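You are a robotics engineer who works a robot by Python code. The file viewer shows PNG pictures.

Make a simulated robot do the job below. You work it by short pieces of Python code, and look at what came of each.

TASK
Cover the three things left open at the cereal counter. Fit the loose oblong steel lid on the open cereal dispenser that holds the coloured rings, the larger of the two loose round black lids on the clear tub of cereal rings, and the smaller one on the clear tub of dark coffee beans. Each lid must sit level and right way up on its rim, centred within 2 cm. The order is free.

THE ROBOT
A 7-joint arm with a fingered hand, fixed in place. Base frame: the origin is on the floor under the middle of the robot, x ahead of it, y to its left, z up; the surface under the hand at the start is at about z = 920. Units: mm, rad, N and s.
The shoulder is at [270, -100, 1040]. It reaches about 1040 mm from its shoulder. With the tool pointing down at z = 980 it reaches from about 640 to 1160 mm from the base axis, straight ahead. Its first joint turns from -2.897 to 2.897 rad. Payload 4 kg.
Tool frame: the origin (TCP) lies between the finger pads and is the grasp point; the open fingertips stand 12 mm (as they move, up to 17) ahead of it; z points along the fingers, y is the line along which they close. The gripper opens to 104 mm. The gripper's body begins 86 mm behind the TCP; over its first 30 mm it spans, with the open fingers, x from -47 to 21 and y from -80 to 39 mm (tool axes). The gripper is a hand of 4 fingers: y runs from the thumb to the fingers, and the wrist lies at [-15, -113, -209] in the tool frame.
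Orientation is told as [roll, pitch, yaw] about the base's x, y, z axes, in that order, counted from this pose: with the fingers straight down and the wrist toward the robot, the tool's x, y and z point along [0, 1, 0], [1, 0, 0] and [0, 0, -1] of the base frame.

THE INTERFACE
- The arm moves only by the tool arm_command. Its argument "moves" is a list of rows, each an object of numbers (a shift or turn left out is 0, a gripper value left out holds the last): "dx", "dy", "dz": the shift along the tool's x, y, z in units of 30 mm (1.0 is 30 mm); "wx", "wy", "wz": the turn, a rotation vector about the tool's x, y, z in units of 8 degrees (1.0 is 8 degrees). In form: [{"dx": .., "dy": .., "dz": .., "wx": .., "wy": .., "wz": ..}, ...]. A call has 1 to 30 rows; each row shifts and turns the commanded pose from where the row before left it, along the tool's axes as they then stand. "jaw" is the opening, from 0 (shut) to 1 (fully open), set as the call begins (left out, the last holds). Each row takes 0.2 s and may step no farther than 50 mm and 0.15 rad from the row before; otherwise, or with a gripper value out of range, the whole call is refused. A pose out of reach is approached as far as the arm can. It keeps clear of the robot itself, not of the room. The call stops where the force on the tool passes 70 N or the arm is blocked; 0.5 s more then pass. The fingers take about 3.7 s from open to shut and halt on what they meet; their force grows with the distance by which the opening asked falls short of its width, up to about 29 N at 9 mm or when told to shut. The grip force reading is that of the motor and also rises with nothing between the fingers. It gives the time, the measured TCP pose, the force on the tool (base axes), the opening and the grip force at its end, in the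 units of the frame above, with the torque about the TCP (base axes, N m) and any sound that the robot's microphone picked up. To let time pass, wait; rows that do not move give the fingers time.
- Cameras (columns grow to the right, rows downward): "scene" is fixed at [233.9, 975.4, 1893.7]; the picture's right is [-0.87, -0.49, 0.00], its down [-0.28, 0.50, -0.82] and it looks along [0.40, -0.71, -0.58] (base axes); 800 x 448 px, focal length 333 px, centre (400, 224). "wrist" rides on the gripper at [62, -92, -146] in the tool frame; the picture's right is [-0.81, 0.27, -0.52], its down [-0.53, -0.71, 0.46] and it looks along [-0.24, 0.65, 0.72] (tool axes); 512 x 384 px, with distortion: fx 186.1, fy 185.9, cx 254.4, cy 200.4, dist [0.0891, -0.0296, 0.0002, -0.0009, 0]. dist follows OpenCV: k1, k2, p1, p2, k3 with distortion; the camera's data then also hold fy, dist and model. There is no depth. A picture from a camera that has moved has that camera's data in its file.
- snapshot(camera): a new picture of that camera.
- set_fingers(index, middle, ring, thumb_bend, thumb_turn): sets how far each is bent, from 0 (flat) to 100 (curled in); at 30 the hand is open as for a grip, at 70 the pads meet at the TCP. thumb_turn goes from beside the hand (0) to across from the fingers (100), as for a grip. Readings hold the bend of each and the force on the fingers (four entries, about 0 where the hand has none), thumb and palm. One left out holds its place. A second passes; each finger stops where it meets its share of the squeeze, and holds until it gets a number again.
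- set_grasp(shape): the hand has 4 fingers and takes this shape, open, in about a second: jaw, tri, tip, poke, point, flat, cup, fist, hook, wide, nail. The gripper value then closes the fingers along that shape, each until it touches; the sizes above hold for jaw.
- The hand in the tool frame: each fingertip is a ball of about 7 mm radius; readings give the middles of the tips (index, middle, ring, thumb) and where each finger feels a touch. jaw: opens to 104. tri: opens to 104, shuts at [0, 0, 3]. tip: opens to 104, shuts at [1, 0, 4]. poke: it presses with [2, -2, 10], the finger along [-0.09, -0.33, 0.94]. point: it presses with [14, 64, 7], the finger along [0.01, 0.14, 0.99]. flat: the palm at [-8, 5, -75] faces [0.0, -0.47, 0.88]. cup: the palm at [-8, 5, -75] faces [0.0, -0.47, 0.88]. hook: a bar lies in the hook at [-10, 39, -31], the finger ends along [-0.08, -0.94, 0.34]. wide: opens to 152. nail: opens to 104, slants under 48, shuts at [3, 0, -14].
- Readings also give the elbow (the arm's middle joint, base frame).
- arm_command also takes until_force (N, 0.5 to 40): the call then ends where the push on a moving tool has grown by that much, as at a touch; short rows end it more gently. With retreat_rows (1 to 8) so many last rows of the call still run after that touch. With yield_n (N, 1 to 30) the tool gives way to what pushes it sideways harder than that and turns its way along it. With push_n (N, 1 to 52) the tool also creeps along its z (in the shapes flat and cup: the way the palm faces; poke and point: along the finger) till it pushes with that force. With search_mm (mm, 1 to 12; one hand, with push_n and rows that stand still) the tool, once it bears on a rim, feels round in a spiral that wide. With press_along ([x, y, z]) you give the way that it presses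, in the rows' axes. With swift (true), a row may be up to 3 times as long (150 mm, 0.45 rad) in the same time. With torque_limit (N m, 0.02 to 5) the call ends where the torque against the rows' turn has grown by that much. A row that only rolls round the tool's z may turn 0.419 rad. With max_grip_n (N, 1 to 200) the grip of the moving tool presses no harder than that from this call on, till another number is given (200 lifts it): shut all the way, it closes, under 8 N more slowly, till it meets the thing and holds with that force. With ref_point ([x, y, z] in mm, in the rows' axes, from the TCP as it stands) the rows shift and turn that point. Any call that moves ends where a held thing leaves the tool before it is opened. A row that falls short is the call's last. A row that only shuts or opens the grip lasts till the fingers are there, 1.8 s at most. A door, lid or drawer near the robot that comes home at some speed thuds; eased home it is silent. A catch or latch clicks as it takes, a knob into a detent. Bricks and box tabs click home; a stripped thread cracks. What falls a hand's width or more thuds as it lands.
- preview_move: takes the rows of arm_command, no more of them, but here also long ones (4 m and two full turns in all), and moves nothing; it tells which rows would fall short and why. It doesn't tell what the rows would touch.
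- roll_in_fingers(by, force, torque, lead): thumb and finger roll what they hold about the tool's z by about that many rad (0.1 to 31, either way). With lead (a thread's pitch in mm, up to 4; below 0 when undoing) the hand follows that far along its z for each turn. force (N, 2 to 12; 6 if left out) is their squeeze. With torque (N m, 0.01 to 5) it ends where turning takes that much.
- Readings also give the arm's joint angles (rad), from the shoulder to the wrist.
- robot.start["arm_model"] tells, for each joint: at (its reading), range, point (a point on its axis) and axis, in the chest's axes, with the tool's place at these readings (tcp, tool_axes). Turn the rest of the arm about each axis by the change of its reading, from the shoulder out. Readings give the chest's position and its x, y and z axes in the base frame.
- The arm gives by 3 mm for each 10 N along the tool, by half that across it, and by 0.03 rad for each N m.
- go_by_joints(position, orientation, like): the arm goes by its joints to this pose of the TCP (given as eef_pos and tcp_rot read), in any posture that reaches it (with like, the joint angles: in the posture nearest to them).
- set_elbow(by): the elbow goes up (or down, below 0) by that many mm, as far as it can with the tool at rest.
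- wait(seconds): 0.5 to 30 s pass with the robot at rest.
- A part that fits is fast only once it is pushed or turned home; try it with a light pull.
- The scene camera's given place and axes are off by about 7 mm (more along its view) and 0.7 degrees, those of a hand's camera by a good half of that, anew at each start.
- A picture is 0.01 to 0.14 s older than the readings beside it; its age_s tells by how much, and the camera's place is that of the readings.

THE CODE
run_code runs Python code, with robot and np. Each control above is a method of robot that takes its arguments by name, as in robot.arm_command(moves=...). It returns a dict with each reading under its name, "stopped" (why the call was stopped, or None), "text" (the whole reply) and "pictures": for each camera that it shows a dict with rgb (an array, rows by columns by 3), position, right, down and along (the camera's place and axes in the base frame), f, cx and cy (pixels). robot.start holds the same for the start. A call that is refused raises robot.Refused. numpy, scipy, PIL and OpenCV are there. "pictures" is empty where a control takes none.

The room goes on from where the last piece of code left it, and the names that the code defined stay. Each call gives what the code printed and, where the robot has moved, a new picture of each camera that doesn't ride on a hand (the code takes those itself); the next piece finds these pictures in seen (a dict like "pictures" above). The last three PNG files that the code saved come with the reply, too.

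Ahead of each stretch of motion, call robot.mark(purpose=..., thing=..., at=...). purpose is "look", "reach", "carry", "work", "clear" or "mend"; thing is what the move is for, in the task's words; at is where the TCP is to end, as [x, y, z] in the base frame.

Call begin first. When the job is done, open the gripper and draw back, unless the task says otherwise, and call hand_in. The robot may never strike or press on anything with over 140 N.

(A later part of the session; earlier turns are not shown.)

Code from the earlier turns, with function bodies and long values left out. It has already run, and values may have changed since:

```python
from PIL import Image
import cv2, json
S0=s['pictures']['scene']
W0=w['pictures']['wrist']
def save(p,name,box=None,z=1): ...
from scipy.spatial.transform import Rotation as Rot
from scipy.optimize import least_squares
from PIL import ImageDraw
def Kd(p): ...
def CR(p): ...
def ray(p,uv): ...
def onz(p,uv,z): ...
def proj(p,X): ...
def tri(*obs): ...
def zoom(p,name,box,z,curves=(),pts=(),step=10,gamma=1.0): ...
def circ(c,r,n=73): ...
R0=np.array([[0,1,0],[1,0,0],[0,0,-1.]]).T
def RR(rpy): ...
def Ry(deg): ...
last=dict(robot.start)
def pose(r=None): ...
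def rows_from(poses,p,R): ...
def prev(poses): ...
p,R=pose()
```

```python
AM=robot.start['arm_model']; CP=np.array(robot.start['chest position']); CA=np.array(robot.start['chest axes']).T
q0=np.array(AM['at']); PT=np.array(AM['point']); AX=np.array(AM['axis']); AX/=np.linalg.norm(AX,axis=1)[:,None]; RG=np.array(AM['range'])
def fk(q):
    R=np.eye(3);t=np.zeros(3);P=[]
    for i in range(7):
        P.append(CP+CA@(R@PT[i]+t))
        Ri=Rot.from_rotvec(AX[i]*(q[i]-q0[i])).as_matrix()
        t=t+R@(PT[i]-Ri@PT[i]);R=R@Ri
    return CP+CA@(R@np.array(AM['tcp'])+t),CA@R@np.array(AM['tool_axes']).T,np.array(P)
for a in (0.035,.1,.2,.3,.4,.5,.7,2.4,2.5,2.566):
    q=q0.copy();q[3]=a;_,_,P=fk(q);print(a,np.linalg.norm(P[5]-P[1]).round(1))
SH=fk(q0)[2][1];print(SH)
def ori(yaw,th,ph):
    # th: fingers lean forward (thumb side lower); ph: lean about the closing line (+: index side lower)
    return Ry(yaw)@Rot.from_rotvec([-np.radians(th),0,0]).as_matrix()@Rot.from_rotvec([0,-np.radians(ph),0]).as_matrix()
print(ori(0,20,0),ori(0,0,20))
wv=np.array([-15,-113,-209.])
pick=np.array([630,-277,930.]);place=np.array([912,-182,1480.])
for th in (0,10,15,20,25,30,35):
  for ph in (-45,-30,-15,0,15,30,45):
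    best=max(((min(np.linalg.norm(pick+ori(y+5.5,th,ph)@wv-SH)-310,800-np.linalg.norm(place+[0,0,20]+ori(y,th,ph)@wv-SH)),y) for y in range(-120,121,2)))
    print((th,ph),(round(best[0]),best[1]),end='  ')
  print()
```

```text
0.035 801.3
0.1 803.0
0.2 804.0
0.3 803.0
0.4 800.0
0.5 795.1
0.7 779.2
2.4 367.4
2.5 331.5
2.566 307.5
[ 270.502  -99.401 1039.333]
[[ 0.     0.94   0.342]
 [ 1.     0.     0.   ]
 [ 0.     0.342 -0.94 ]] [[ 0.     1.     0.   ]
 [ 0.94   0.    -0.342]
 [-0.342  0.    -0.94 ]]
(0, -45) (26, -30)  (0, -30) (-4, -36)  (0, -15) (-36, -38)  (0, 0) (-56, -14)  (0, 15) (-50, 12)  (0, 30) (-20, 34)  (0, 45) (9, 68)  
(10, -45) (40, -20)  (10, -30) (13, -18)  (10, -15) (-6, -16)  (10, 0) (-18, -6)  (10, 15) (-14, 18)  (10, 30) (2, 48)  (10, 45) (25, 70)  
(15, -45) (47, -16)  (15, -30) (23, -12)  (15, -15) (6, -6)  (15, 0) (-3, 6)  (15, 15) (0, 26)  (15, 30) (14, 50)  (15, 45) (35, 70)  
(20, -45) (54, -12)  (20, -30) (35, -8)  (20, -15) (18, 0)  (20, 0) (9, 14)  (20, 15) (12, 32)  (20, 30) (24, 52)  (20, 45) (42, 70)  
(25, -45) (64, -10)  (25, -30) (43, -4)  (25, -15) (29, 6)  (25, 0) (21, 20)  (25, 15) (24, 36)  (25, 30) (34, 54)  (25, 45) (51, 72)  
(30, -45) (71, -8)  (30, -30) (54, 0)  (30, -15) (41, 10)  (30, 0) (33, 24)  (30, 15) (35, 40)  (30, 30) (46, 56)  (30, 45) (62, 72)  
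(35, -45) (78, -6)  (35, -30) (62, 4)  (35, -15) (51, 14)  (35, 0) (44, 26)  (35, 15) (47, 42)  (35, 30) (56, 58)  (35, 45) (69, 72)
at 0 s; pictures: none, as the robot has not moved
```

```python
from scipy.spatial.transform import Slerp
LOG=[]; VIEWS=[dict(w=W0,s=S0,r=dict(robot.start))]
def show(r):
    global last
    last=r; LOG.append({k:v for k,v in r.items() if k!='pictures'})
    print({k:r[k] for k in ('stopped','t','eef_pos','tcp_rot','contact_force','wrist_torque','finger_gap','finger_force','finger forces','fingertips','joint angles','elbow') if k in r})
    ex=[l for l in r['text'].split('\n') if l.split(':')[0] not in ('t','eef_pos','tcp_rot','contact_force','wrist_torque','finger_gap','finger_force','finger forces','fingertips','joint angles','elbow','chest position','chest axes','shape')]
    print(ex); return r
def plan(pts,Rend=None,step=40,astep=.12,blend=40,rspan=(0,1),start=None):
    p,R=start or pose(); Rend=R if Rend is None else Rend
    W=[p]+[np.array(a,float) for a in pts]; D=[W[0]]
    for i in range(1,len(W)-1):
        a,b,c=W[i-1],W[i],W[i+1]; la,lc=np.linalg.norm(a-b),np.linalg.norm(c-b)
        A=b+(a-b)/la*min(blend,la/2); C=b+(c-b)/lc*min(blend,lc/2)
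        for t in np.linspace(0,1,12): D.append((1-t)**2*A+2*t*(1-t)*b+t*t*C)
    D.append(W[-1]); D=np.array(D); s=np.r_[0,np.cumsum(np.linalg.norm(np.diff(D,axis=0),axis=1)+1e-9)]
    ang=np.linalg.norm(Rot.from_matrix(R.T@Rend).as_rotvec())
    need=max(s[-1]/step,ang/astep/(rspan[1]-rspan[0]))
    n=1
    while True:
        v=np.minimum(1,np.minimum(np.arange(1,n+1),np.arange(n,0,-1))/3.)
        if v.sum()>=need: break
        n+=1
    u=np.cumsum(v)/v.sum(); sl=Slerp([0,1],Rot.from_matrix([R,Rend]))
    return [(np.array([np.interp(x*s[-1],s,D[:,k]) for k in range(3)]),sl(float(np.clip((x-rspan[0])/(rspan[1]-rspan[0]),0,1))).as_matrix()) for x in u]
def run(poses,check=True,**kw):
    p,R=pose(); rows=rows_from(poses,p,R)
    if check:
        t=robot.preview_move(moves=rows)['text']
        if not t.startswith('every row'): print(t); raise RuntimeError('not in reach')
    return show(robot.arm_command(moves=rows,**kw))
def snap():
    w=robot.snapshot(camera='wrist')['pictures']['wrist']; s=robot.snapshot(camera='scene')['pictures']['scene']
    VIEWS.append(dict(w=w,s=s,r={k:v for k,v in last.items() if k!='pictures'})); return w,s
robot.mark(purpose='reach',thing='larger round black lid',at=[637,-9,1060])
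show(robot.set_grasp(shape='tri'))
run(plan([[637,-9,1060]],Ry(70)),jaw=0.65)
W1,S1=snap(); save(W1,'a.png',None,2.5)
```

```text
{'stopped': None, 't': 0.9, 'eef_pos': [698.7, -51.3, 1275.0], 'tcp_rot': [0.0, 0.002, 0.001], 'contact_force': [0.5, -0.3, 0.0], 'wrist_torque': [-0.03, 0.02, 0.0], 'finger_gap': 102.1, 'finger_force': 0.2, 'finger forces': [0.0, 0.0, 0.0, 0.0, 0.0, 0.0], 'fingertips': [[9.1, 57.5, 3.3], [-9.3, 59.1, 4.2], [-24.5, -7.1, -49.8], [0.6, -59.1, 1.8]], 'joint angles': [-0.014, -0.243, 0.075, 1.85, -0.047, 0.89, 0.112], 'elbow': [210.2, -97.9, 1459.4]}
['bend: [31.0, 30.0, 92.0, 30.0, 97.0]']
{'stopped': None, 't': 4.7, 'eef_pos': [635.9, -7.8, 1062.8], 'tcp_rot': [-0.006, -0.003, 1.222], 'contact_force': [0.1, 0.3, -0.9], 'wrist_torque': [0.0, -0.02, 0.0], 'finger_gap': 67.4, 'finger_force': 0.1, 'finger forces': [0.0, 0.0, 0.0, 0.0, 0.0, 0.0], 'fingertips': [[9.2, 40.1, 3.7], [-8.9, 40.8, 4.0], [-24.3, -7.2, -55.4], [0.1, -41.3, 3.1]], 'joint angles': [-0.464, -0.072, -0.501, 2.274, 0.791, 0.874, -1.772], 'elbow': [281.4, -114.6, 1464.8]}
['bend: [44.0, 44.0, 95.0, 44.0, 99.0]', "joints allow a turn about the tool's z of: [2.094, -1.92]"]
at 5 s; pictures: scene, a.png
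```

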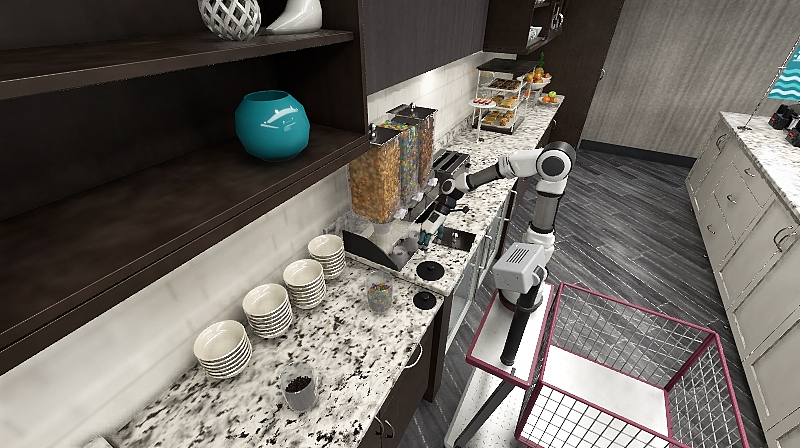

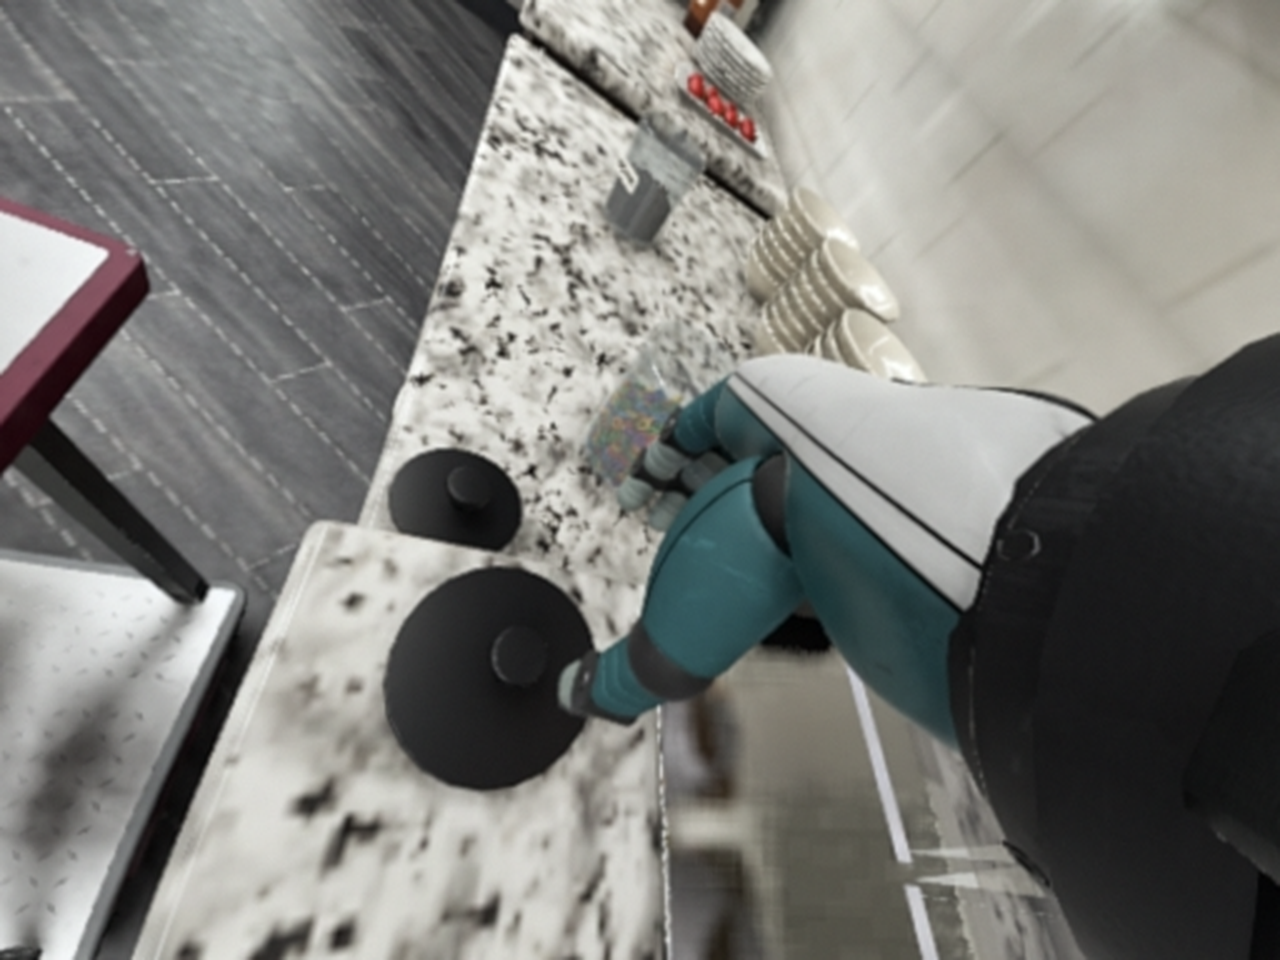

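```python
W1b=robot.snapshot(camera='wrist')['pictures']['wrist']
print(W1['position'],W1b['position'],W1['along'],W1b['along'])
W1=W1b; VIEWS[1]['w']=W1
# nominal mount
p,R=pose(robot.start); print(R.T@(W0['position']-p), CR(W0)@R)
p,R=pose(); print(R.T@(W1['position']-p), CR(W1)@R)
def ortho(p,z,box,res=2.):
    xs=np.arange(box[1],box[0],-res); ys=np.arange(box[3],box[2],-res)
    X,Y=np.meshgrid(xs,ys,indexing='ij'); P=np.c_[X.ravel(),Y.ravel(),np.full(X.size,z)]
    c=(P-p['position'])@CR(p).T; uv=proj(p,P).astype(np.float32)
    bad=(c[:,2]<1)|(np.hypot(c[:,0],c[:,1])>1.75*c[:,2]); uv[bad]=-10
    return cv2.remap(np.asarray(p['rgb']).astype(np.uint8),uv[:,0].reshape(X.shape),uv[:,1].reshape(X.shape),cv2.INTER_CUBIC)
Image.fromarray(np.vstack([ortho(q,905,(490,800,-420,120),1.) for q in (S0,W0,W1)])).save('a.png')
Image.fromarray(np.vstack([ortho(q,865,(500,950,40,800),1.) for q in (S0,W0,W1)])).save('b.png')
zoom(W1,'c.png',(140,170,280,325),8,gamma=.55)
```

```text
[ 546.4  -74.7 1208.1] [ 546.4  -74.7 1208.1] [ 0.454  0.524 -0.72 ] [ 0.454  0.524 -0.72 ]
[  61.945  -91.931 -146.478] [[-0.81   0.275 -0.517]
 [-0.533 -0.713  0.456]
 [-0.243  0.645  0.724]]
[  60.372  -93.023 -145.945] [[-0.809  0.276 -0.518]
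 [-0.535 -0.712  0.456]
 [-0.243  0.646  0.724]]
at 5 s; pictures: a.png, b.png, c.png
```

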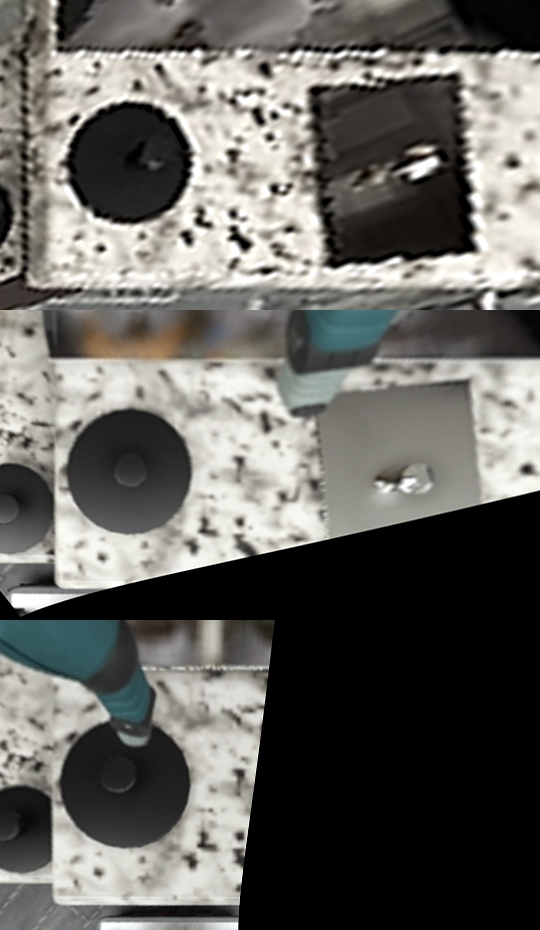

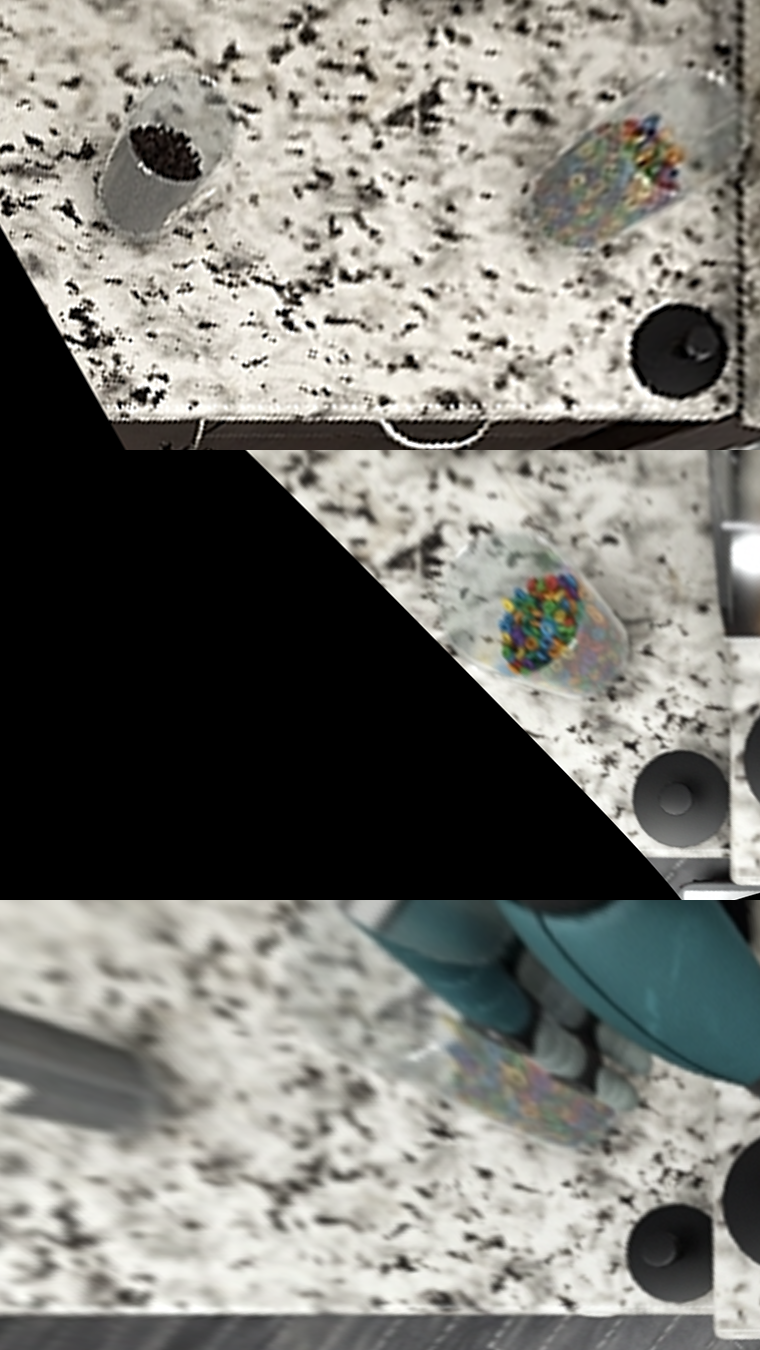

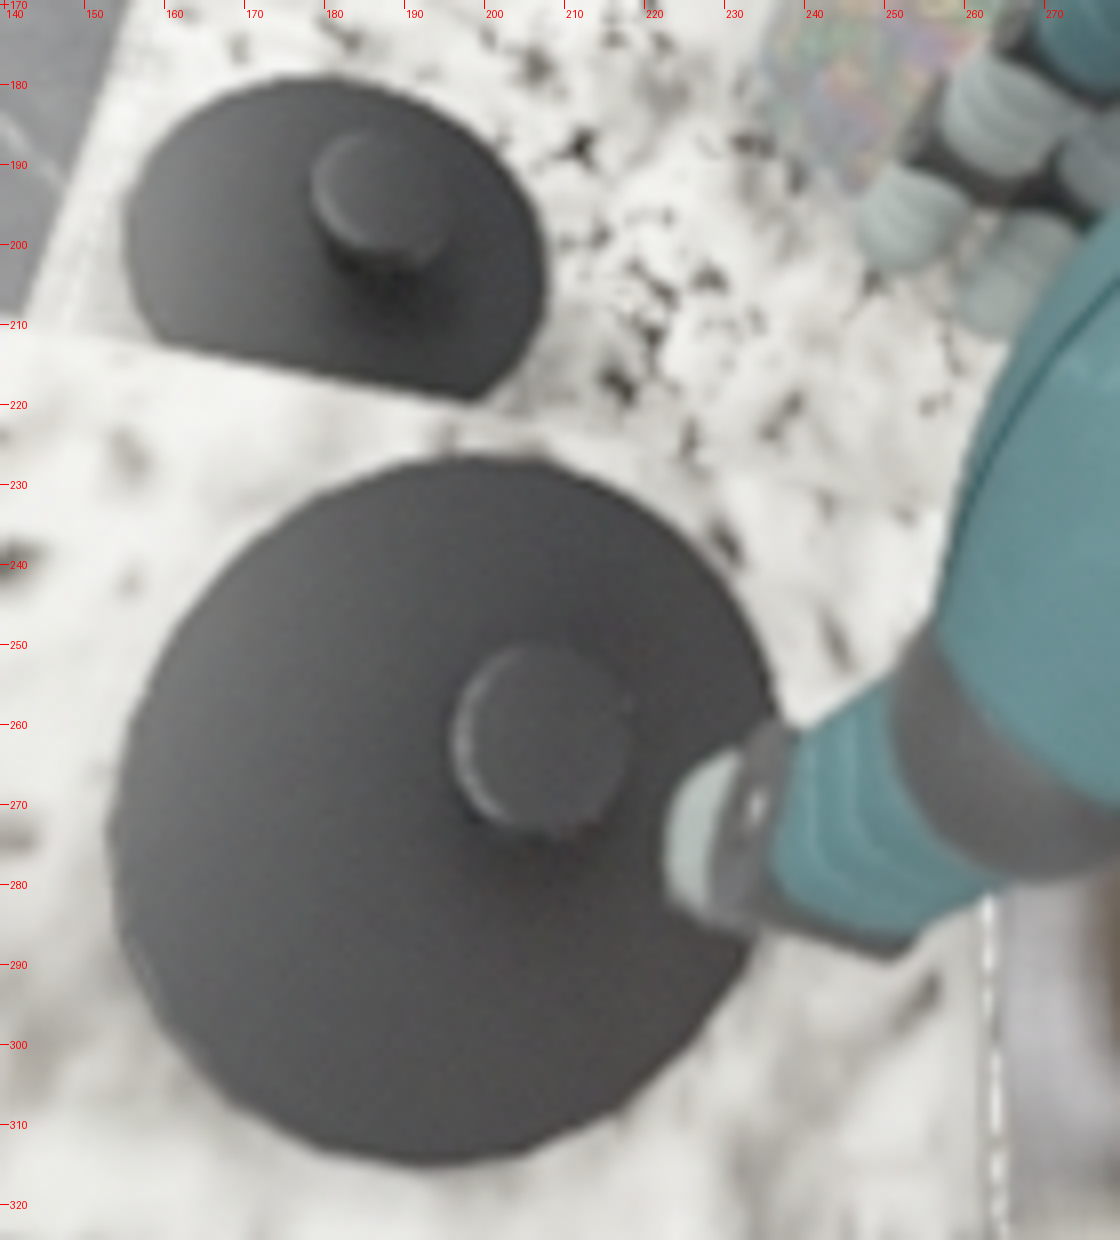

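```python
def adj(p,x):
    q=dict(p); C=CR(p); U,_,Vt=np.linalg.svd(C); C=U@Vt
    q['position']=np.array(p['position'])+C.T@x[:3]
    C2=Rot.from_rotvec(x[3:6]).as_matrix().T@C
    q['right'],q['down'],q['along']=C2; return q
CAL=dict(w=np.zeros(6),s=np.zeros(6),z=np.array([905.,862.]),v={})
def cam(k,C=None):
    C=C or CAL
    if k=='s': return adj(SREF,C['s'])
    return adj(VIEWS[k]['w'],C['w']+C['v'].get(k,np.zeros(6)))
SREF=S0
def handmask():
    m=np.ones((384,512),np.uint8)
    cv2.fillPoly(m,[np.array([(512,125),(440,150),(300,135),(262,165),(232,205),(232,245),(210,275),(210,315),(235,315),(330,260),(378,305),(425,384),(512,384)])],0)
    return m
HM=handmask(); XM={}
OBJ=dict(big=[(640,-8,900),(640,-8,945),72],small=[(600,120,860),(600,120,900),56],t1=[(742,228,860),(742,228,1005),66],t2=[(745,660,860),(745,660,1005),58],steel=[(630,-275,900),(630,-275,940),118])
def vmask(k):
    c=cam(k); h,w=c['rgb'].shape[:2]
    m=np.ones((h,w),np.uint8) if k=='s' else HM.copy()
    if k in XM: m&=XM[k]
    for a,b,r in OBJ.values():
        P=np.vstack([circ(a,r),circ(b,r)]); cc=(P-c['position'])@CR(c).T
        ok=(cc[:,2]>1)&(np.hypot(cc[:,0],cc[:,1])<1.75*cc[:,2])
        if ok.sum()>3: cv2.fillConvexPoly(m,cv2.convexHull(proj(c,P[ok]).astype(np.int32)),0)
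    return m
BOX=[(528,745,-900,58),(545,900,75,950)]
def match(k1,k2,pl,half=14,sr=9,res=1.5,thr=.72):
    c1,c2=cam(k1),cam(k2); z=CAL['z'][pl]; b=BOX[pl]; pad=sr*res; bb=(b[0]-pad,b[1]+pad,b[2]-pad,b[3]+pad)
    g=[];ms=[]
    for k,c in ((k1,c1),(k2,c2)):
        a=cv2.cvtColor(ortho(c,z,bb,res),cv2.COLOR_RGB2GRAY).astype(np.float32); g.append(cv2.GaussianBlur(a,(0,0),1.5))
        cm=dict(c); cm['rgb']=vmask(k)*255; ms.append(ortho(cm,z,bb,res)>200)
    out=[]; H,Wd=g[0].shape; e=half+sr
    for i in range(e,H-e,half):
        for j in range(e,Wd-e,half):
            if not(ms[0][i-half:i+half+1,j-half:j+half+1].all() and ms[1][i-half:i+half+1,j-half:j+half+1].all()): continue
            t=g[0][i-half:i+half+1,j-half:j+half+1]
            if t.std()<8: continue
            r=cv2.matchTemplate(g[1][i-e:i+e+1,j-e:j+e+1],t,cv2.TM_CCOEFF_NORMED); a,c=np.unravel_index(r.argmax(),r.shape)
            if r[a,c]<thr or a in(0,2*sr) or c in (0,2*sr): continue
            da=.5*(r[a-1,c]-r[a+1,c])/(r[a-1,c]-2*r[a,c]+r[a+1,c]); dc=.5*(r[a,c-1]-r[a,c+1])/(r[a,c-1]-2*r[a,c]+r[a,c+1])
            P1=[bb[1]-i*res,bb[3]-j*res,z]; P2=[bb[1]-(i+a-sr+da)*res,bb[3]-(j+c-sr+dc)*res,z]
            out.append(np.r_[proj(c1,P1)[0],proj(c2,P2)[0]])
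    return np.array(out)
def onzs(p,uv,z):
    K,d=Kd(p); n=cv2.undistortPointsIter(np.ascontiguousarray(uv,float).reshape(-1,1,2),K,d,None,None,(3,50,1e-10))[:,0]
    v=np.c_[n,np.ones(len(n))]@CR(p); return p['position']+v*((z-p['position'][2])/v[:,2])[:,None]
M={}; EXTRA=[]
def ba():
    ks=sorted({k for key in M for k in key[:2] if k!='s'})
    un=lambda x:dict(w=x[:6],s=x[6:12],z=x[12:14],v={k:x[14+6*i:20+6*i] for i,k in enumerate(ks)})
    def f(x,pr=False):
        C=un(x); r=[x[:3]/3,x[3:6]/.005,x[6:9]/np.array([5,5,9]),x[9:12]/.009]
        for k in ks: r+= [C['v'][k][:3]/.7,C['v'][k][3:]/.0015]
        cs={k:cam(k,C) for k in ks+['s']}
        for (k1,k2,pl),m in M.items():
            if len(m)<3: continue
            z=C['z'][pl]; P1=onzs(cs[k1],m[:,:2],z); P2=onzs(cs[k2],m[:,2:],z)
            sg=np.hypot(np.linalg.norm(P1-cs[k1]['position'],axis=1)**2/(cs[k1]['position'][2]-z)/cs[k1]['f'],np.linalg.norm(P2-cs[k2]['position'],axis=1)**2/(cs[k2]['position'][2]-z)/cs[k2]['f'])*.25
            e=((P1-P2)[:,:2]/sg[:,None]).ravel()
            if pr: print((k1,k2,pl),len(m),'med mm',np.median(np.linalg.norm(P1-P2,axis=1)).round(2),end='; ')
            r.append(np.sign(e)*np.sqrt(2*np.log1p(e*e/2)))
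        for g in EXTRA: r.append(g(C))
        return np.concatenate(r)
    x0=np.concatenate([CAL['w'],CAL['s'],CAL['z']]+[CAL['v'].get(k,np.zeros(6)) for k in ks])
    sc=np.r_[[1,1,1,.002,.002,.002]*2,1,1,[1,1,1,.002,.002,.002]*len(ks)]
    s=least_squares(lambda y:f(x0+(y-100)*sc),np.full(len(x0),100.),diff_step=1e-5,max_nfev=40); x=x0+(s.x-100)*sc; f(x,True); CAL.update(un(x))
    sd=np.sqrt(np.diag(np.linalg.inv(s.jac.T@s.jac)))*sc
    print('\nw',x[:3],x[3:6]*1000,'s',x[6:9],x[9:12]*1000,'z',x[12:14],'\nsd',sd[:14])
def rematch(pairs,**kw):
    for a,b in pairs:
        for pl in (0,1): M[(a,b,pl)]=match(a,b,pl,**kw)
for it in range(2):
    rematch([(0,1),(0,'s'),(1,'s')]); ba()
```

```text
(0, 's', 1) 3 med mm 0.41; (1, 's', 1) 40 med mm 0.38; Traceback (most recent call last):
  File "code8", line 76, in <module>
    rematch([(0,1),(0,'s'),(1,'s')]); ba()
                                      ~~^^
  File "code8", line 70, in ba
    sd=np.sqrt(np.diag(np.linalg.inv(s.jac.T@s.jac)))*sc
                       ~~~~~~~~~~~~~^^^^^^^^^^^^^^^
numpy.linalg.LinAlgError: Singular matrix
at 5 s; pictures: none, as the robot has not moved
```

```python
OBJ.update(big=[(637,-7,903),(637,-7,912),66],small=[(600,121,860),(600,121,870),51],t1=[(742,228,860),(742,228,1000),60],steel=[(630,-275,900),(630,-275,905),105])
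for it in range(2):
    rematch([(0,1),(0,'s'),(1,'s')],half=10,sr=8,res=1.3,thr=.75); ba()
def edgepts(c,ctr,r,z,span=5,sign=1,n=72,mask=None,minc=12):
    g=cv2.cvtColor(np.asarray(c['rgb']).astype(np.uint8),cv2.COLOR_RGB2GRAY).astype(np.float32); out=[]
    for t in np.linspace(0,2*np.pi,n,endpoint=False):
        rr=np.linspace(r-span,r+span,41); P=np.c_[ctr[0]+rr*np.cos(t),ctr[1]+rr*np.sin(t),np.full(41,z)]
        uv=proj(c,P).astype(np.float32)
        if uv.min()<1 or uv[:,0].max()>g.shape[1]-2 or uv[:,1].max()>g.shape[0]-2: continue
        if mask is not None and not mask[uv[:,1].astype(int),uv[:,0].astype(int)].all(): continue
        v=cv2.remap(g,uv[:,0][None],uv[:,1][None],cv2.INTER_CUBIC)[0]
        if sign*(v[-4:].mean()-v[:4].mean())<minc: continue
        d=sign*np.gradient(cv2.GaussianBlur(v[None],(0,0),2)[0]); out.append(uv[d.argmax()])
    return np.array(out)
def fitcirc(obs,x0,fixz=None):
    def f(x):
        z=x[2] if fixz is None else fixz
        return np.concatenate([np.linalg.norm(onzs(cam(k),np.array(uv,float),z)[:,:2]-x[:2],axis=1)-x[3] for k,uv in obs]+[[(x[2]-z)]])
    s=least_squares(f,x0,loss='soft_l1',f_scale=.5); return s.x,np.abs(s.fun).mean()
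for nm,x in (('big',[637,-7,910,63]),('small',[600,121,867,48])):
    x=np.array(x,float)
    for it in range(2):
        ob=[(k,edgepts(cam(k),x,x[3],x[2],span=8,minc=50,mask=None if k=='s' else HM)) for k in (0,1,'s')]
        if nm=='small': ob[1]=(1,ob[1][1][ob[1][1][:,1]<209])
        x,e=fitcirc(ob,x)
    print(nm,x,e,[fitcirc([o],x,x[2])[0] for o in ob])
print('big knob',tri((cam(0),(136.3,308)),(cam(1),(207.3,261.8)),(cam('s'),(430.3,265.3))))
print('small knob',tri((cam(0),(49.8,304.8)),(cam(1),(187.3,194)),(cam('s'),(425,295))))
```

```text
(0, 1, 1) 17 med mm 0.13; (0, 's', 0) 11 med mm 6.37; (0, 's', 1) 79 med mm 0.34; (1, 's', 1) 465 med mm 0.56; 
w [3.63  3.753 0.802] [-0.066 -6.319 -0.785] s [-3.174 -1.787  1.283] [ 6.329  4.712 -5.115] z [1052.291  872.191] 
sd [1.683 1.723 2.134 0.002 0.002 0.003 3.722 3.402 6.257 0.002 0.003 0.003 4.352 3.576]
(0, 1, 1) 21 med mm 0.12; (0, 's', 0) 13 med mm 7.3; (0, 's', 1) 79 med mm 0.34; (1, 's', 1) 462 med mm 0.56; 
w [3.489 4.3   0.874] [-0.13  -5.303 -0.513] s [-2.593 -3.571  3.722] [ 5.178  4.43  -5.034] z [1051.277  872.321] 
sd [1.67  1.697 2.131 0.002 0.002 0.003 3.705 3.358 6.148 0.002 0.003 0.003 3.346 3.556]
big [634.627 -11.943 920.463  61.07 ] 0.73118982952415 [array([634.361, -11.895, 920.463,  60.708]), array([635.196, -12.096, 920.463,  61.305]), array([634.81 , -11.692, 920.463,  61.777])]
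small [597.896 113.51  875.47   48.246] 0.654118001512865 [array([597.516, 113.262, 875.47 ,  48.134]), array([598.011, 113.84 , 875.47 ,  48.139]), array([598.127, 113.761, 875.47 ,  48.373])]
big knob (array([634.303, -11.978, 947.618]), [0.9, 0.8, 0.2])
small knob (array([597.407, 112.639, 903.518]), [0.7, 0.4, 0.4])
at 5 s; pictures: none, as the robot has not moved
```

```python
CAL['z'][0]=916
for it in range(2):
    rematch([(0,1),(0,'s'),(1,'s')],half=10,sr=5,res=1.3,thr=.75); ba()
def lids(keys):
  for nm,x in (('big',[635,-12,920,61]),('small',[598,114,875,48])):
    x=np.array(x,float)
    for it in range(2):
        ob=[(k,edgepts(cam(k),x,x[3],x[2],span=8,minc=50,mask=None if k=='s' else HM)) for k in keys]
        if nm=='small': ob=[(k,o[onzs(cam(k),o,x[2])[:,1]>(100 if k not in (0,'s') else 75)]) for k,o in ob]
        x,e=fitcirc(ob,x)
    print(nm,x,e,[fitcirc([o],x,x[2])[0] for o in ob])
lids((0,1,'s'))
print('big knob',tri((cam(0),(136.3,308)),(cam(1),(207.3,261.8)),(cam('s'),(430.3,265.3))))
print('small knob',tri((cam(0),(49.8,304.8)),(cam(1),(187.3,194)),(cam('s'),(425,295))))
KB=tri((cam(0),(136.3,308)),(cam(1),(207.3,261.8)),(cam('s'),(430.3,265.3)))[0]
KS=tri((cam(0),(49.8,304.8)),(cam(1),(187.3,194)),(cam('s'),(425,295)))[0]
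p,R=pose()
zoom(cam(1),'c.png',(140,170,280,325),8,gamma=.45,curves=[circ(KB,16),circ(KS,16)],pts=[p+np.array(last['fingertips'])@R.T])
zoom(cam('s'),'b.png',(405,255,450,315),18,gamma=.4)
```

```text
(0, 1, 0) 44 med mm 0.28; (0, 1, 1) 21 med mm 0.16; (0, 's', 0) 212 med mm 0.89; (0, 's', 1) 81 med mm 0.32; (1, 's', 0) 50 med mm 0.63; (1, 's', 1) 463 med mm 0.54; 
w [3.483 3.982 1.328] [-0.023 -5.288 -0.978] s [-2.674 -5.196  8.598] [ 4.325  4.927 -5.676] z [918.794 874.078] 
sd [1.594 1.61  2.096 0.002 0.002 0.003 3.583 2.934 5.209 0.001 0.003 0.002 3.233 3.31 ]
(0, 1, 0) 43 med mm 0.22; (0, 1, 1) 21 med mm 0.18; (0, 's', 0) 216 med mm 0.92; (0, 's', 1) 83 med mm 0.35; (1, 's', 0) 47 med mm 0.71; (1, 's', 1) 458 med mm 0.51; 
w [3.422 3.987 1.354] [ 0.07  -5.216 -1.112] s [-2.757 -5.394  8.764] [ 4.175  4.975 -5.856] z [918.884 874.141] 
sd [1.595 1.611 2.097 0.002 0.002 0.003 3.583 2.945 5.211 0.001 0.003 0.002 3.236 3.312]
big [634.519 -11.825 922.262  60.81 ] 0.6603932792168187 [array([634.372, -11.983, 922.262,  60.519]), array([634.891, -11.772, 922.262,  60.905]), array([634.503, -11.54 , 922.262,  61.481])]
small [597.872 113.326 877.172  47.882] 0.44864084571398377 [array([597.57 , 113.012, 877.172,  47.85 ]), array([598.088, 113.741, 877.172,  47.685]), array([598.038, 113.528, 877.172,  47.982])]
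big knob (array([634.098, -11.875, 949.261]), [0.6, 0.5, 0.2])
small knob (array([597.354, 112.101, 905.311]), [0.7, 0.4, 0.4])
at 5 s; pictures: c.png, b.png
```

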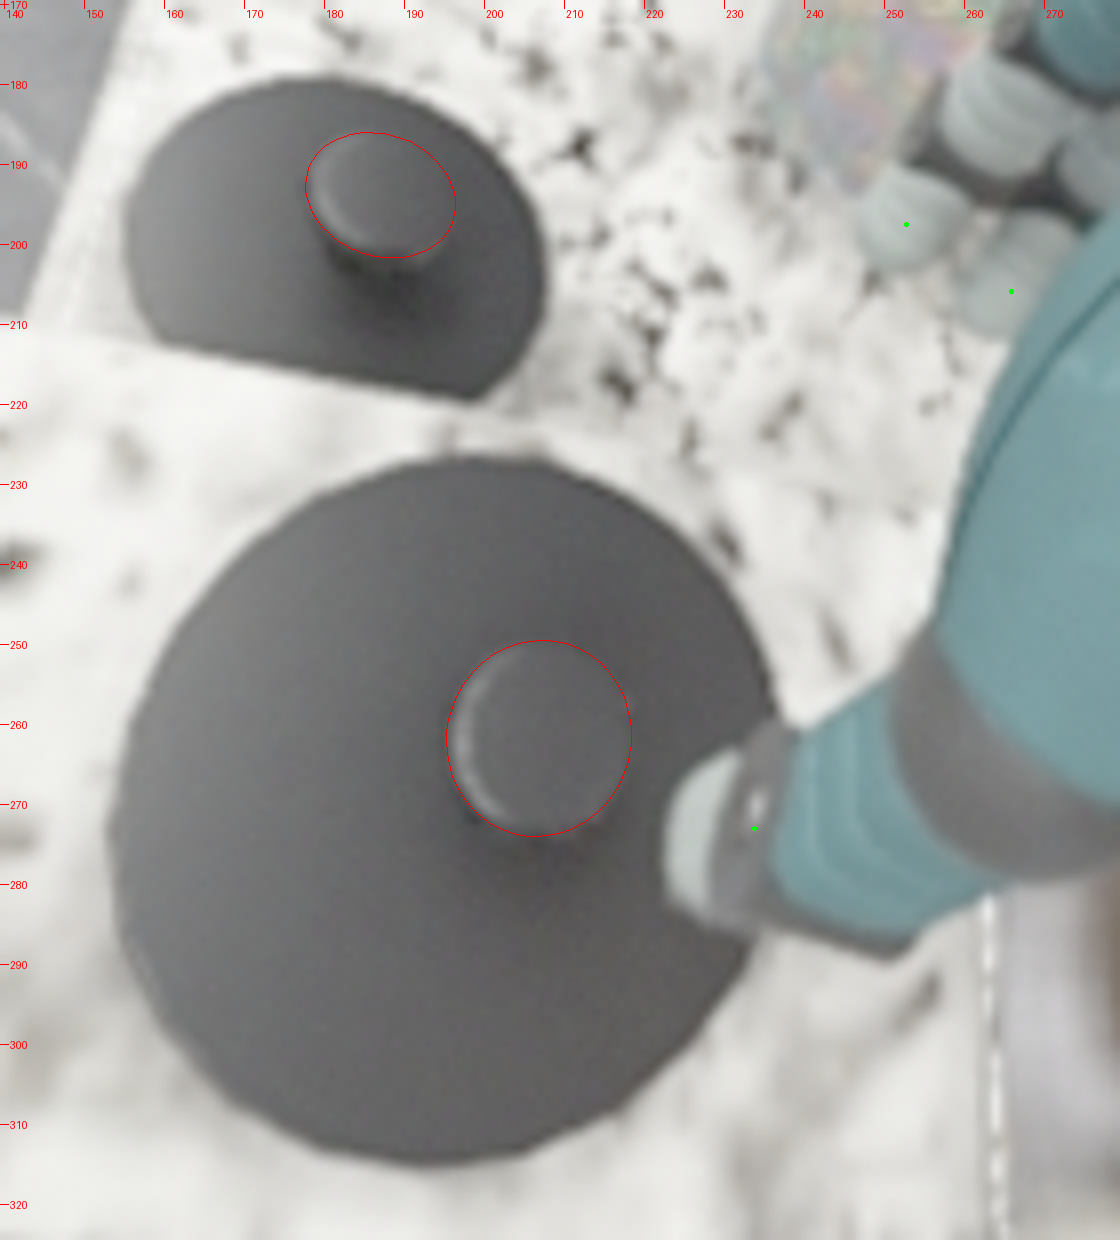

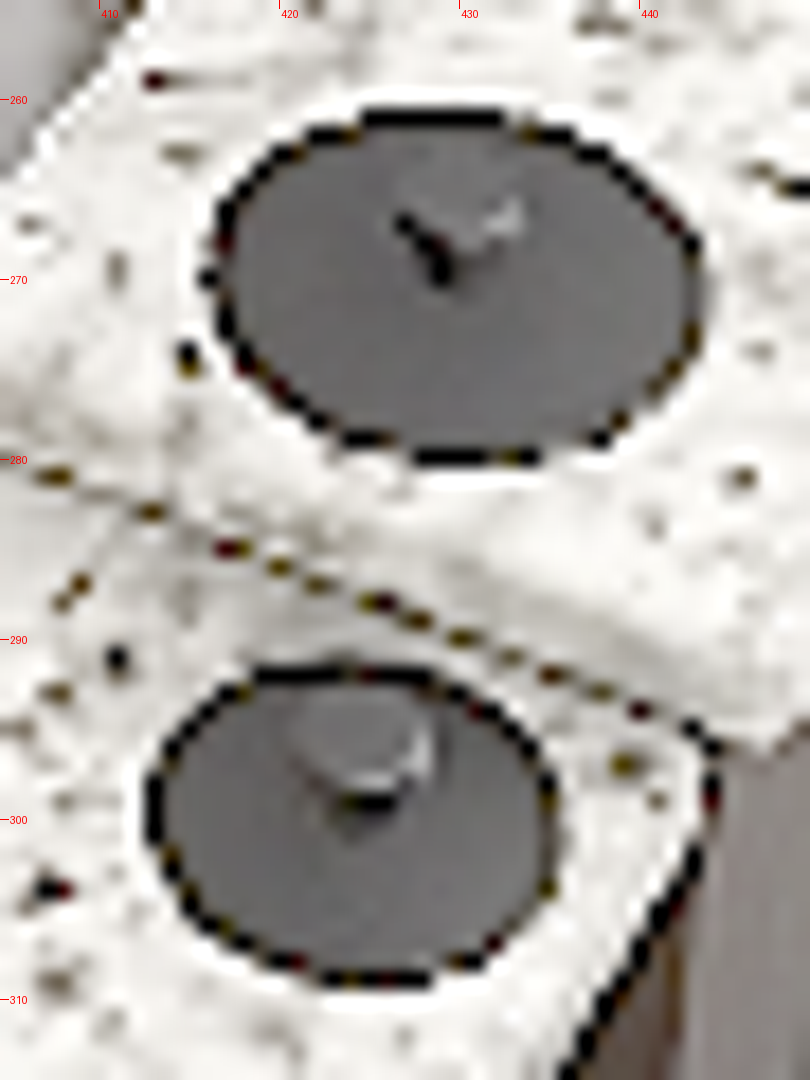

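```python
ob=[(0,[(50,161),(56,161),(93,176),(96,186),(68,213.7),(45,215),(35,214),(80,208),(87,202),(6,187),(8,198),(30,165)]),('s',[(372.5,271.3),(383.5,290),(377,290.7),(372,290),(365,279),(392,281),(381,270)])]
T1,e=fitcirc(ob,[742,225,1005,56]);print(T1,e)
zoom(cam(0),'a.png',(0,140,130,250),9,curves=[circ(T1,T1[3]),circ([T1[0],T1[1],874],T1[3])])
for z in (990,1000,1010,1020):
    print(fitcirc([('s',[(289,364),(292,362),(279.5,375),(295,392.3),(298.5,391.3),(306,386),(311,378),(288,392.5),(281,386),(310,367)])],[742,660,z,45],z))
zoom(cam(1),'b.png',(215,30,315,200),7,curves=[circ(T1,T1[3]),circ([T1[0],T1[1],874],T1[3])])
zoom(cam('s'),'c.png',(350,255,410,325),12,curves=[circ(T1,T1[3]),circ([T1[0],T1[1],874],T1[3])])
```

```text
[ 745.536  215.905 1003.786   53.735] 0.9559588217621091
(array([754.497, 649.026, 990.   ,  46.972]), np.float64(0.9809972761295576))
(array([ 748.812,  652.552, 1000.   ,   46.451]), np.float64(0.9706825566885261))
(array([ 743.127,  656.078, 1010.   ,   45.93 ]), np.float64(0.9603651177199182))
(array([ 737.442,  659.604, 1020.   ,   45.409]), np.float64(0.9500446826832235))
at 5 s; pictures: a.png, b.png, c.png
```

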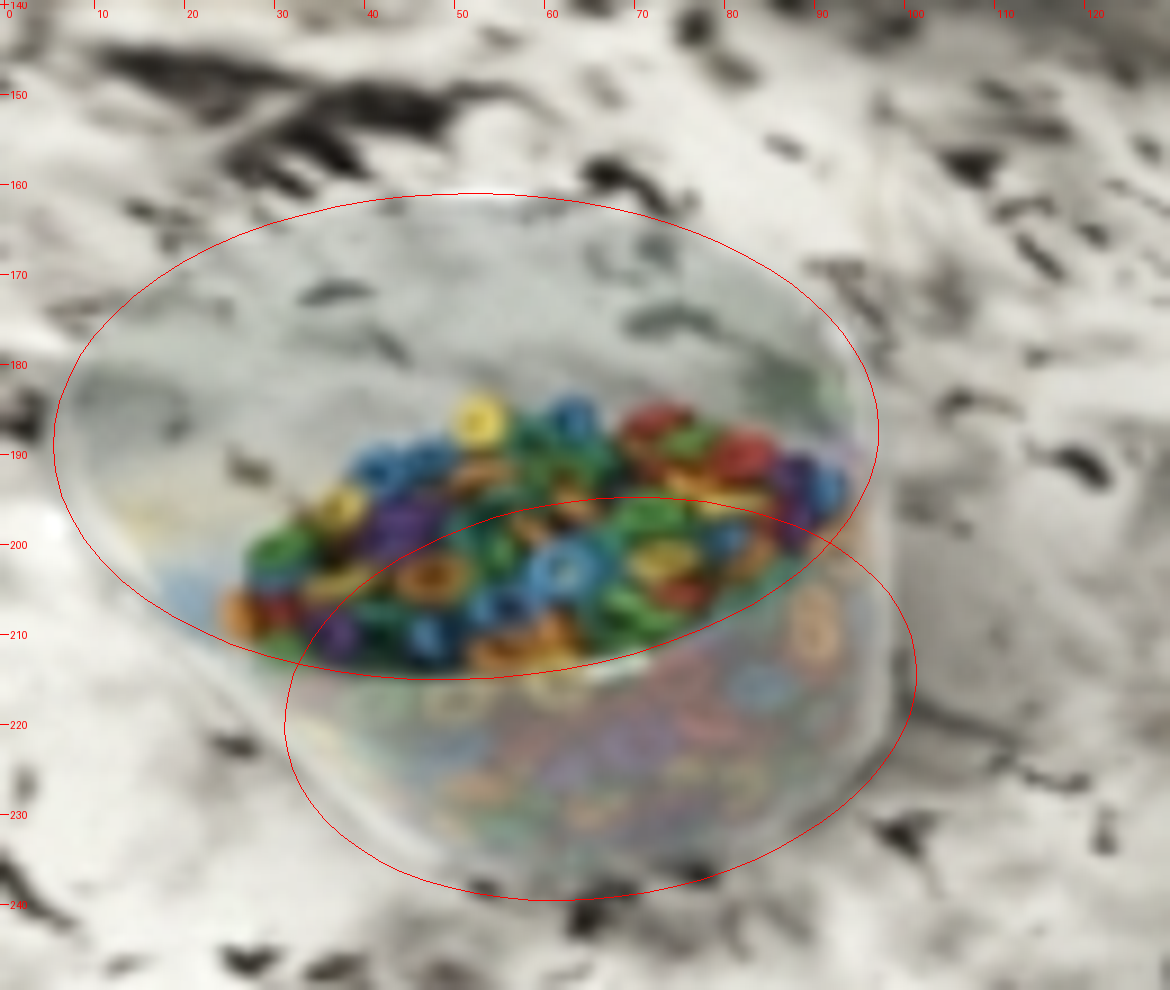

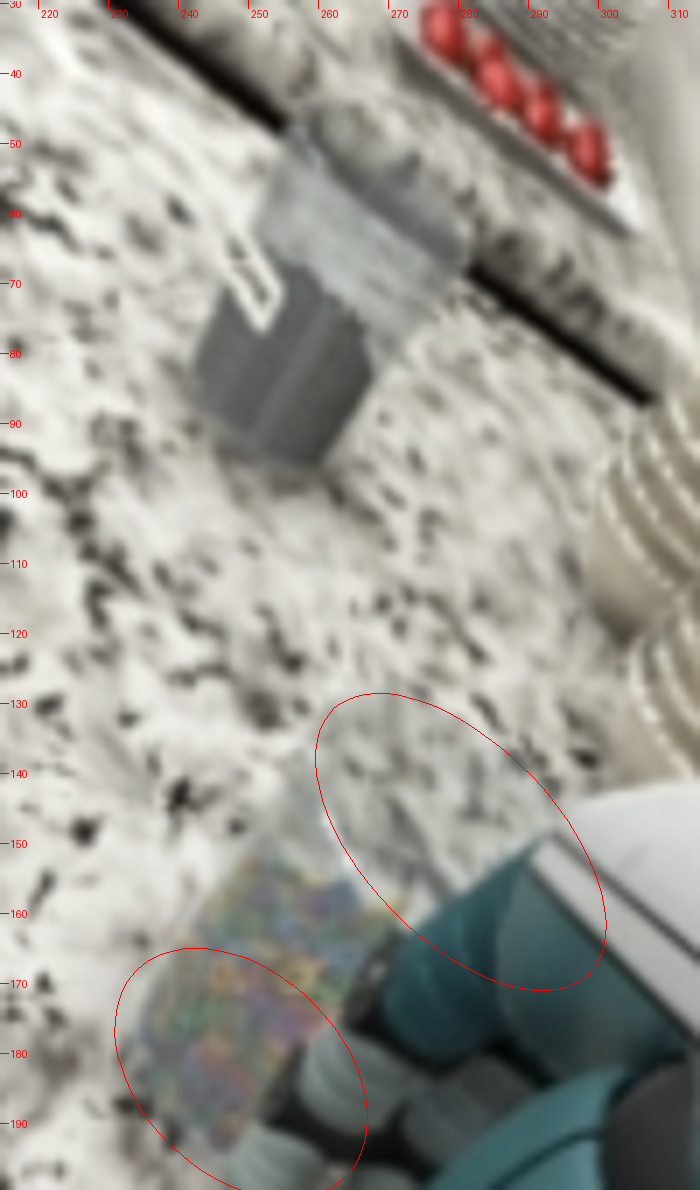

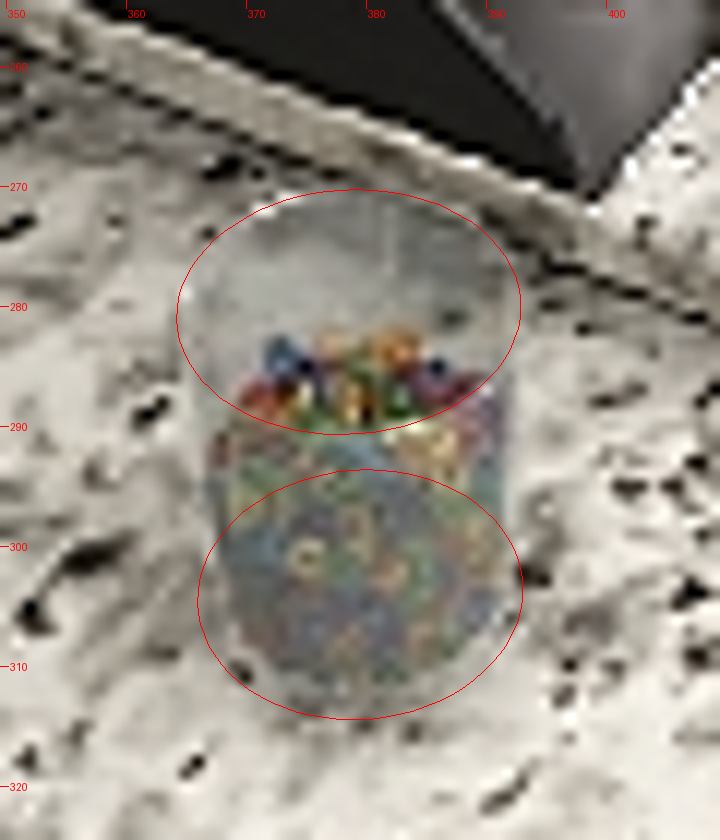

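```python
robot.mark(purpose='reach',thing='larger round black lid',at=[634.5,-12,945])
run(plan([[634.5,-12,945]],Ry(70),step=25))
W2,S2=snap()
rematch([(2,1),(2,0),(2,'s')],half=10,sr=5,res=1.3,thr=.75); ba()
p,R=pose()
zoom(cam(2),'a.png',(130,140,340,340),6,gamma=.5,curves=[circ(KB,15.5),circ([634.5,-11.8,922.3],61)],pts=[p+np.array(last['fingertips'])@R.T])
save(W2,'b.png',None,2.5)
```

```text
{'stopped': None, 't': 6.5, 'eef_pos': [636.7, -10.6, 959.0], 'tcp_rot': [-0.013, 0.052, 1.215], 'contact_force': [-1.7, 8.0, 47.6], 'wrist_torque': [-2.06, 0.79, -0.24], 'finger_gap': 65.2, 'finger_force': 0.1, 'finger forces': [0.1, 0.1, 0.0, 0.0, 48.1, 0.1], 'fingertips': [[9.2, 40.1, 3.7], [-8.9, 40.8, 4.0], [-24.3, -7.2, -55.4], [1.1, -42.2, 1.8]], 'joint angles': [-0.44, 0.131, -0.503, 2.4, 1.061, 0.731, -2.129], 'elbow': [362.3, -78.9, 1454.9]}
['bend: [44.0, 44.0, 95.0, 46.0, 98.0]', 'touch: [-, -, -, [-0.4, -46.9, 9.3]]', "joints allow a turn about the tool's z of: [0.524, -3.316]"]
(0, 1, 0) 43 med mm 0.21; (0, 1, 1) 21 med mm 0.19; (0, 's', 0) 216 med mm 0.92; (0, 's', 1) 83 med mm 0.39; (1, 's', 0) 47 med mm 0.71; (1, 's', 1) 458 med mm 0.51; (2, 1, 0) 22 med mm 0.3; (2, 1, 1) 180 med mm 0.2; (2, 0, 0) 22 med mm 0.48; (2, 0, 1) 12 med mm 0.26; (2, 's', 0) 20 med mm 0.84; (2, 's', 1) 172 med mm 0.38; 
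w [4.195 4.836 1.188] [ 1.484 -4.251 -0.262] s [-2.372 -6.944  8.978] [ 3.727  4.839 -6.757] z [919.498 874.404] 
sd [1.497 1.515 2.076 0.002 0.002 0.002 3.541 2.756 4.097 0.001 0.003 0.002 2.901 2.943]
at 6 s; pictures: scene, a.png, b.png
```

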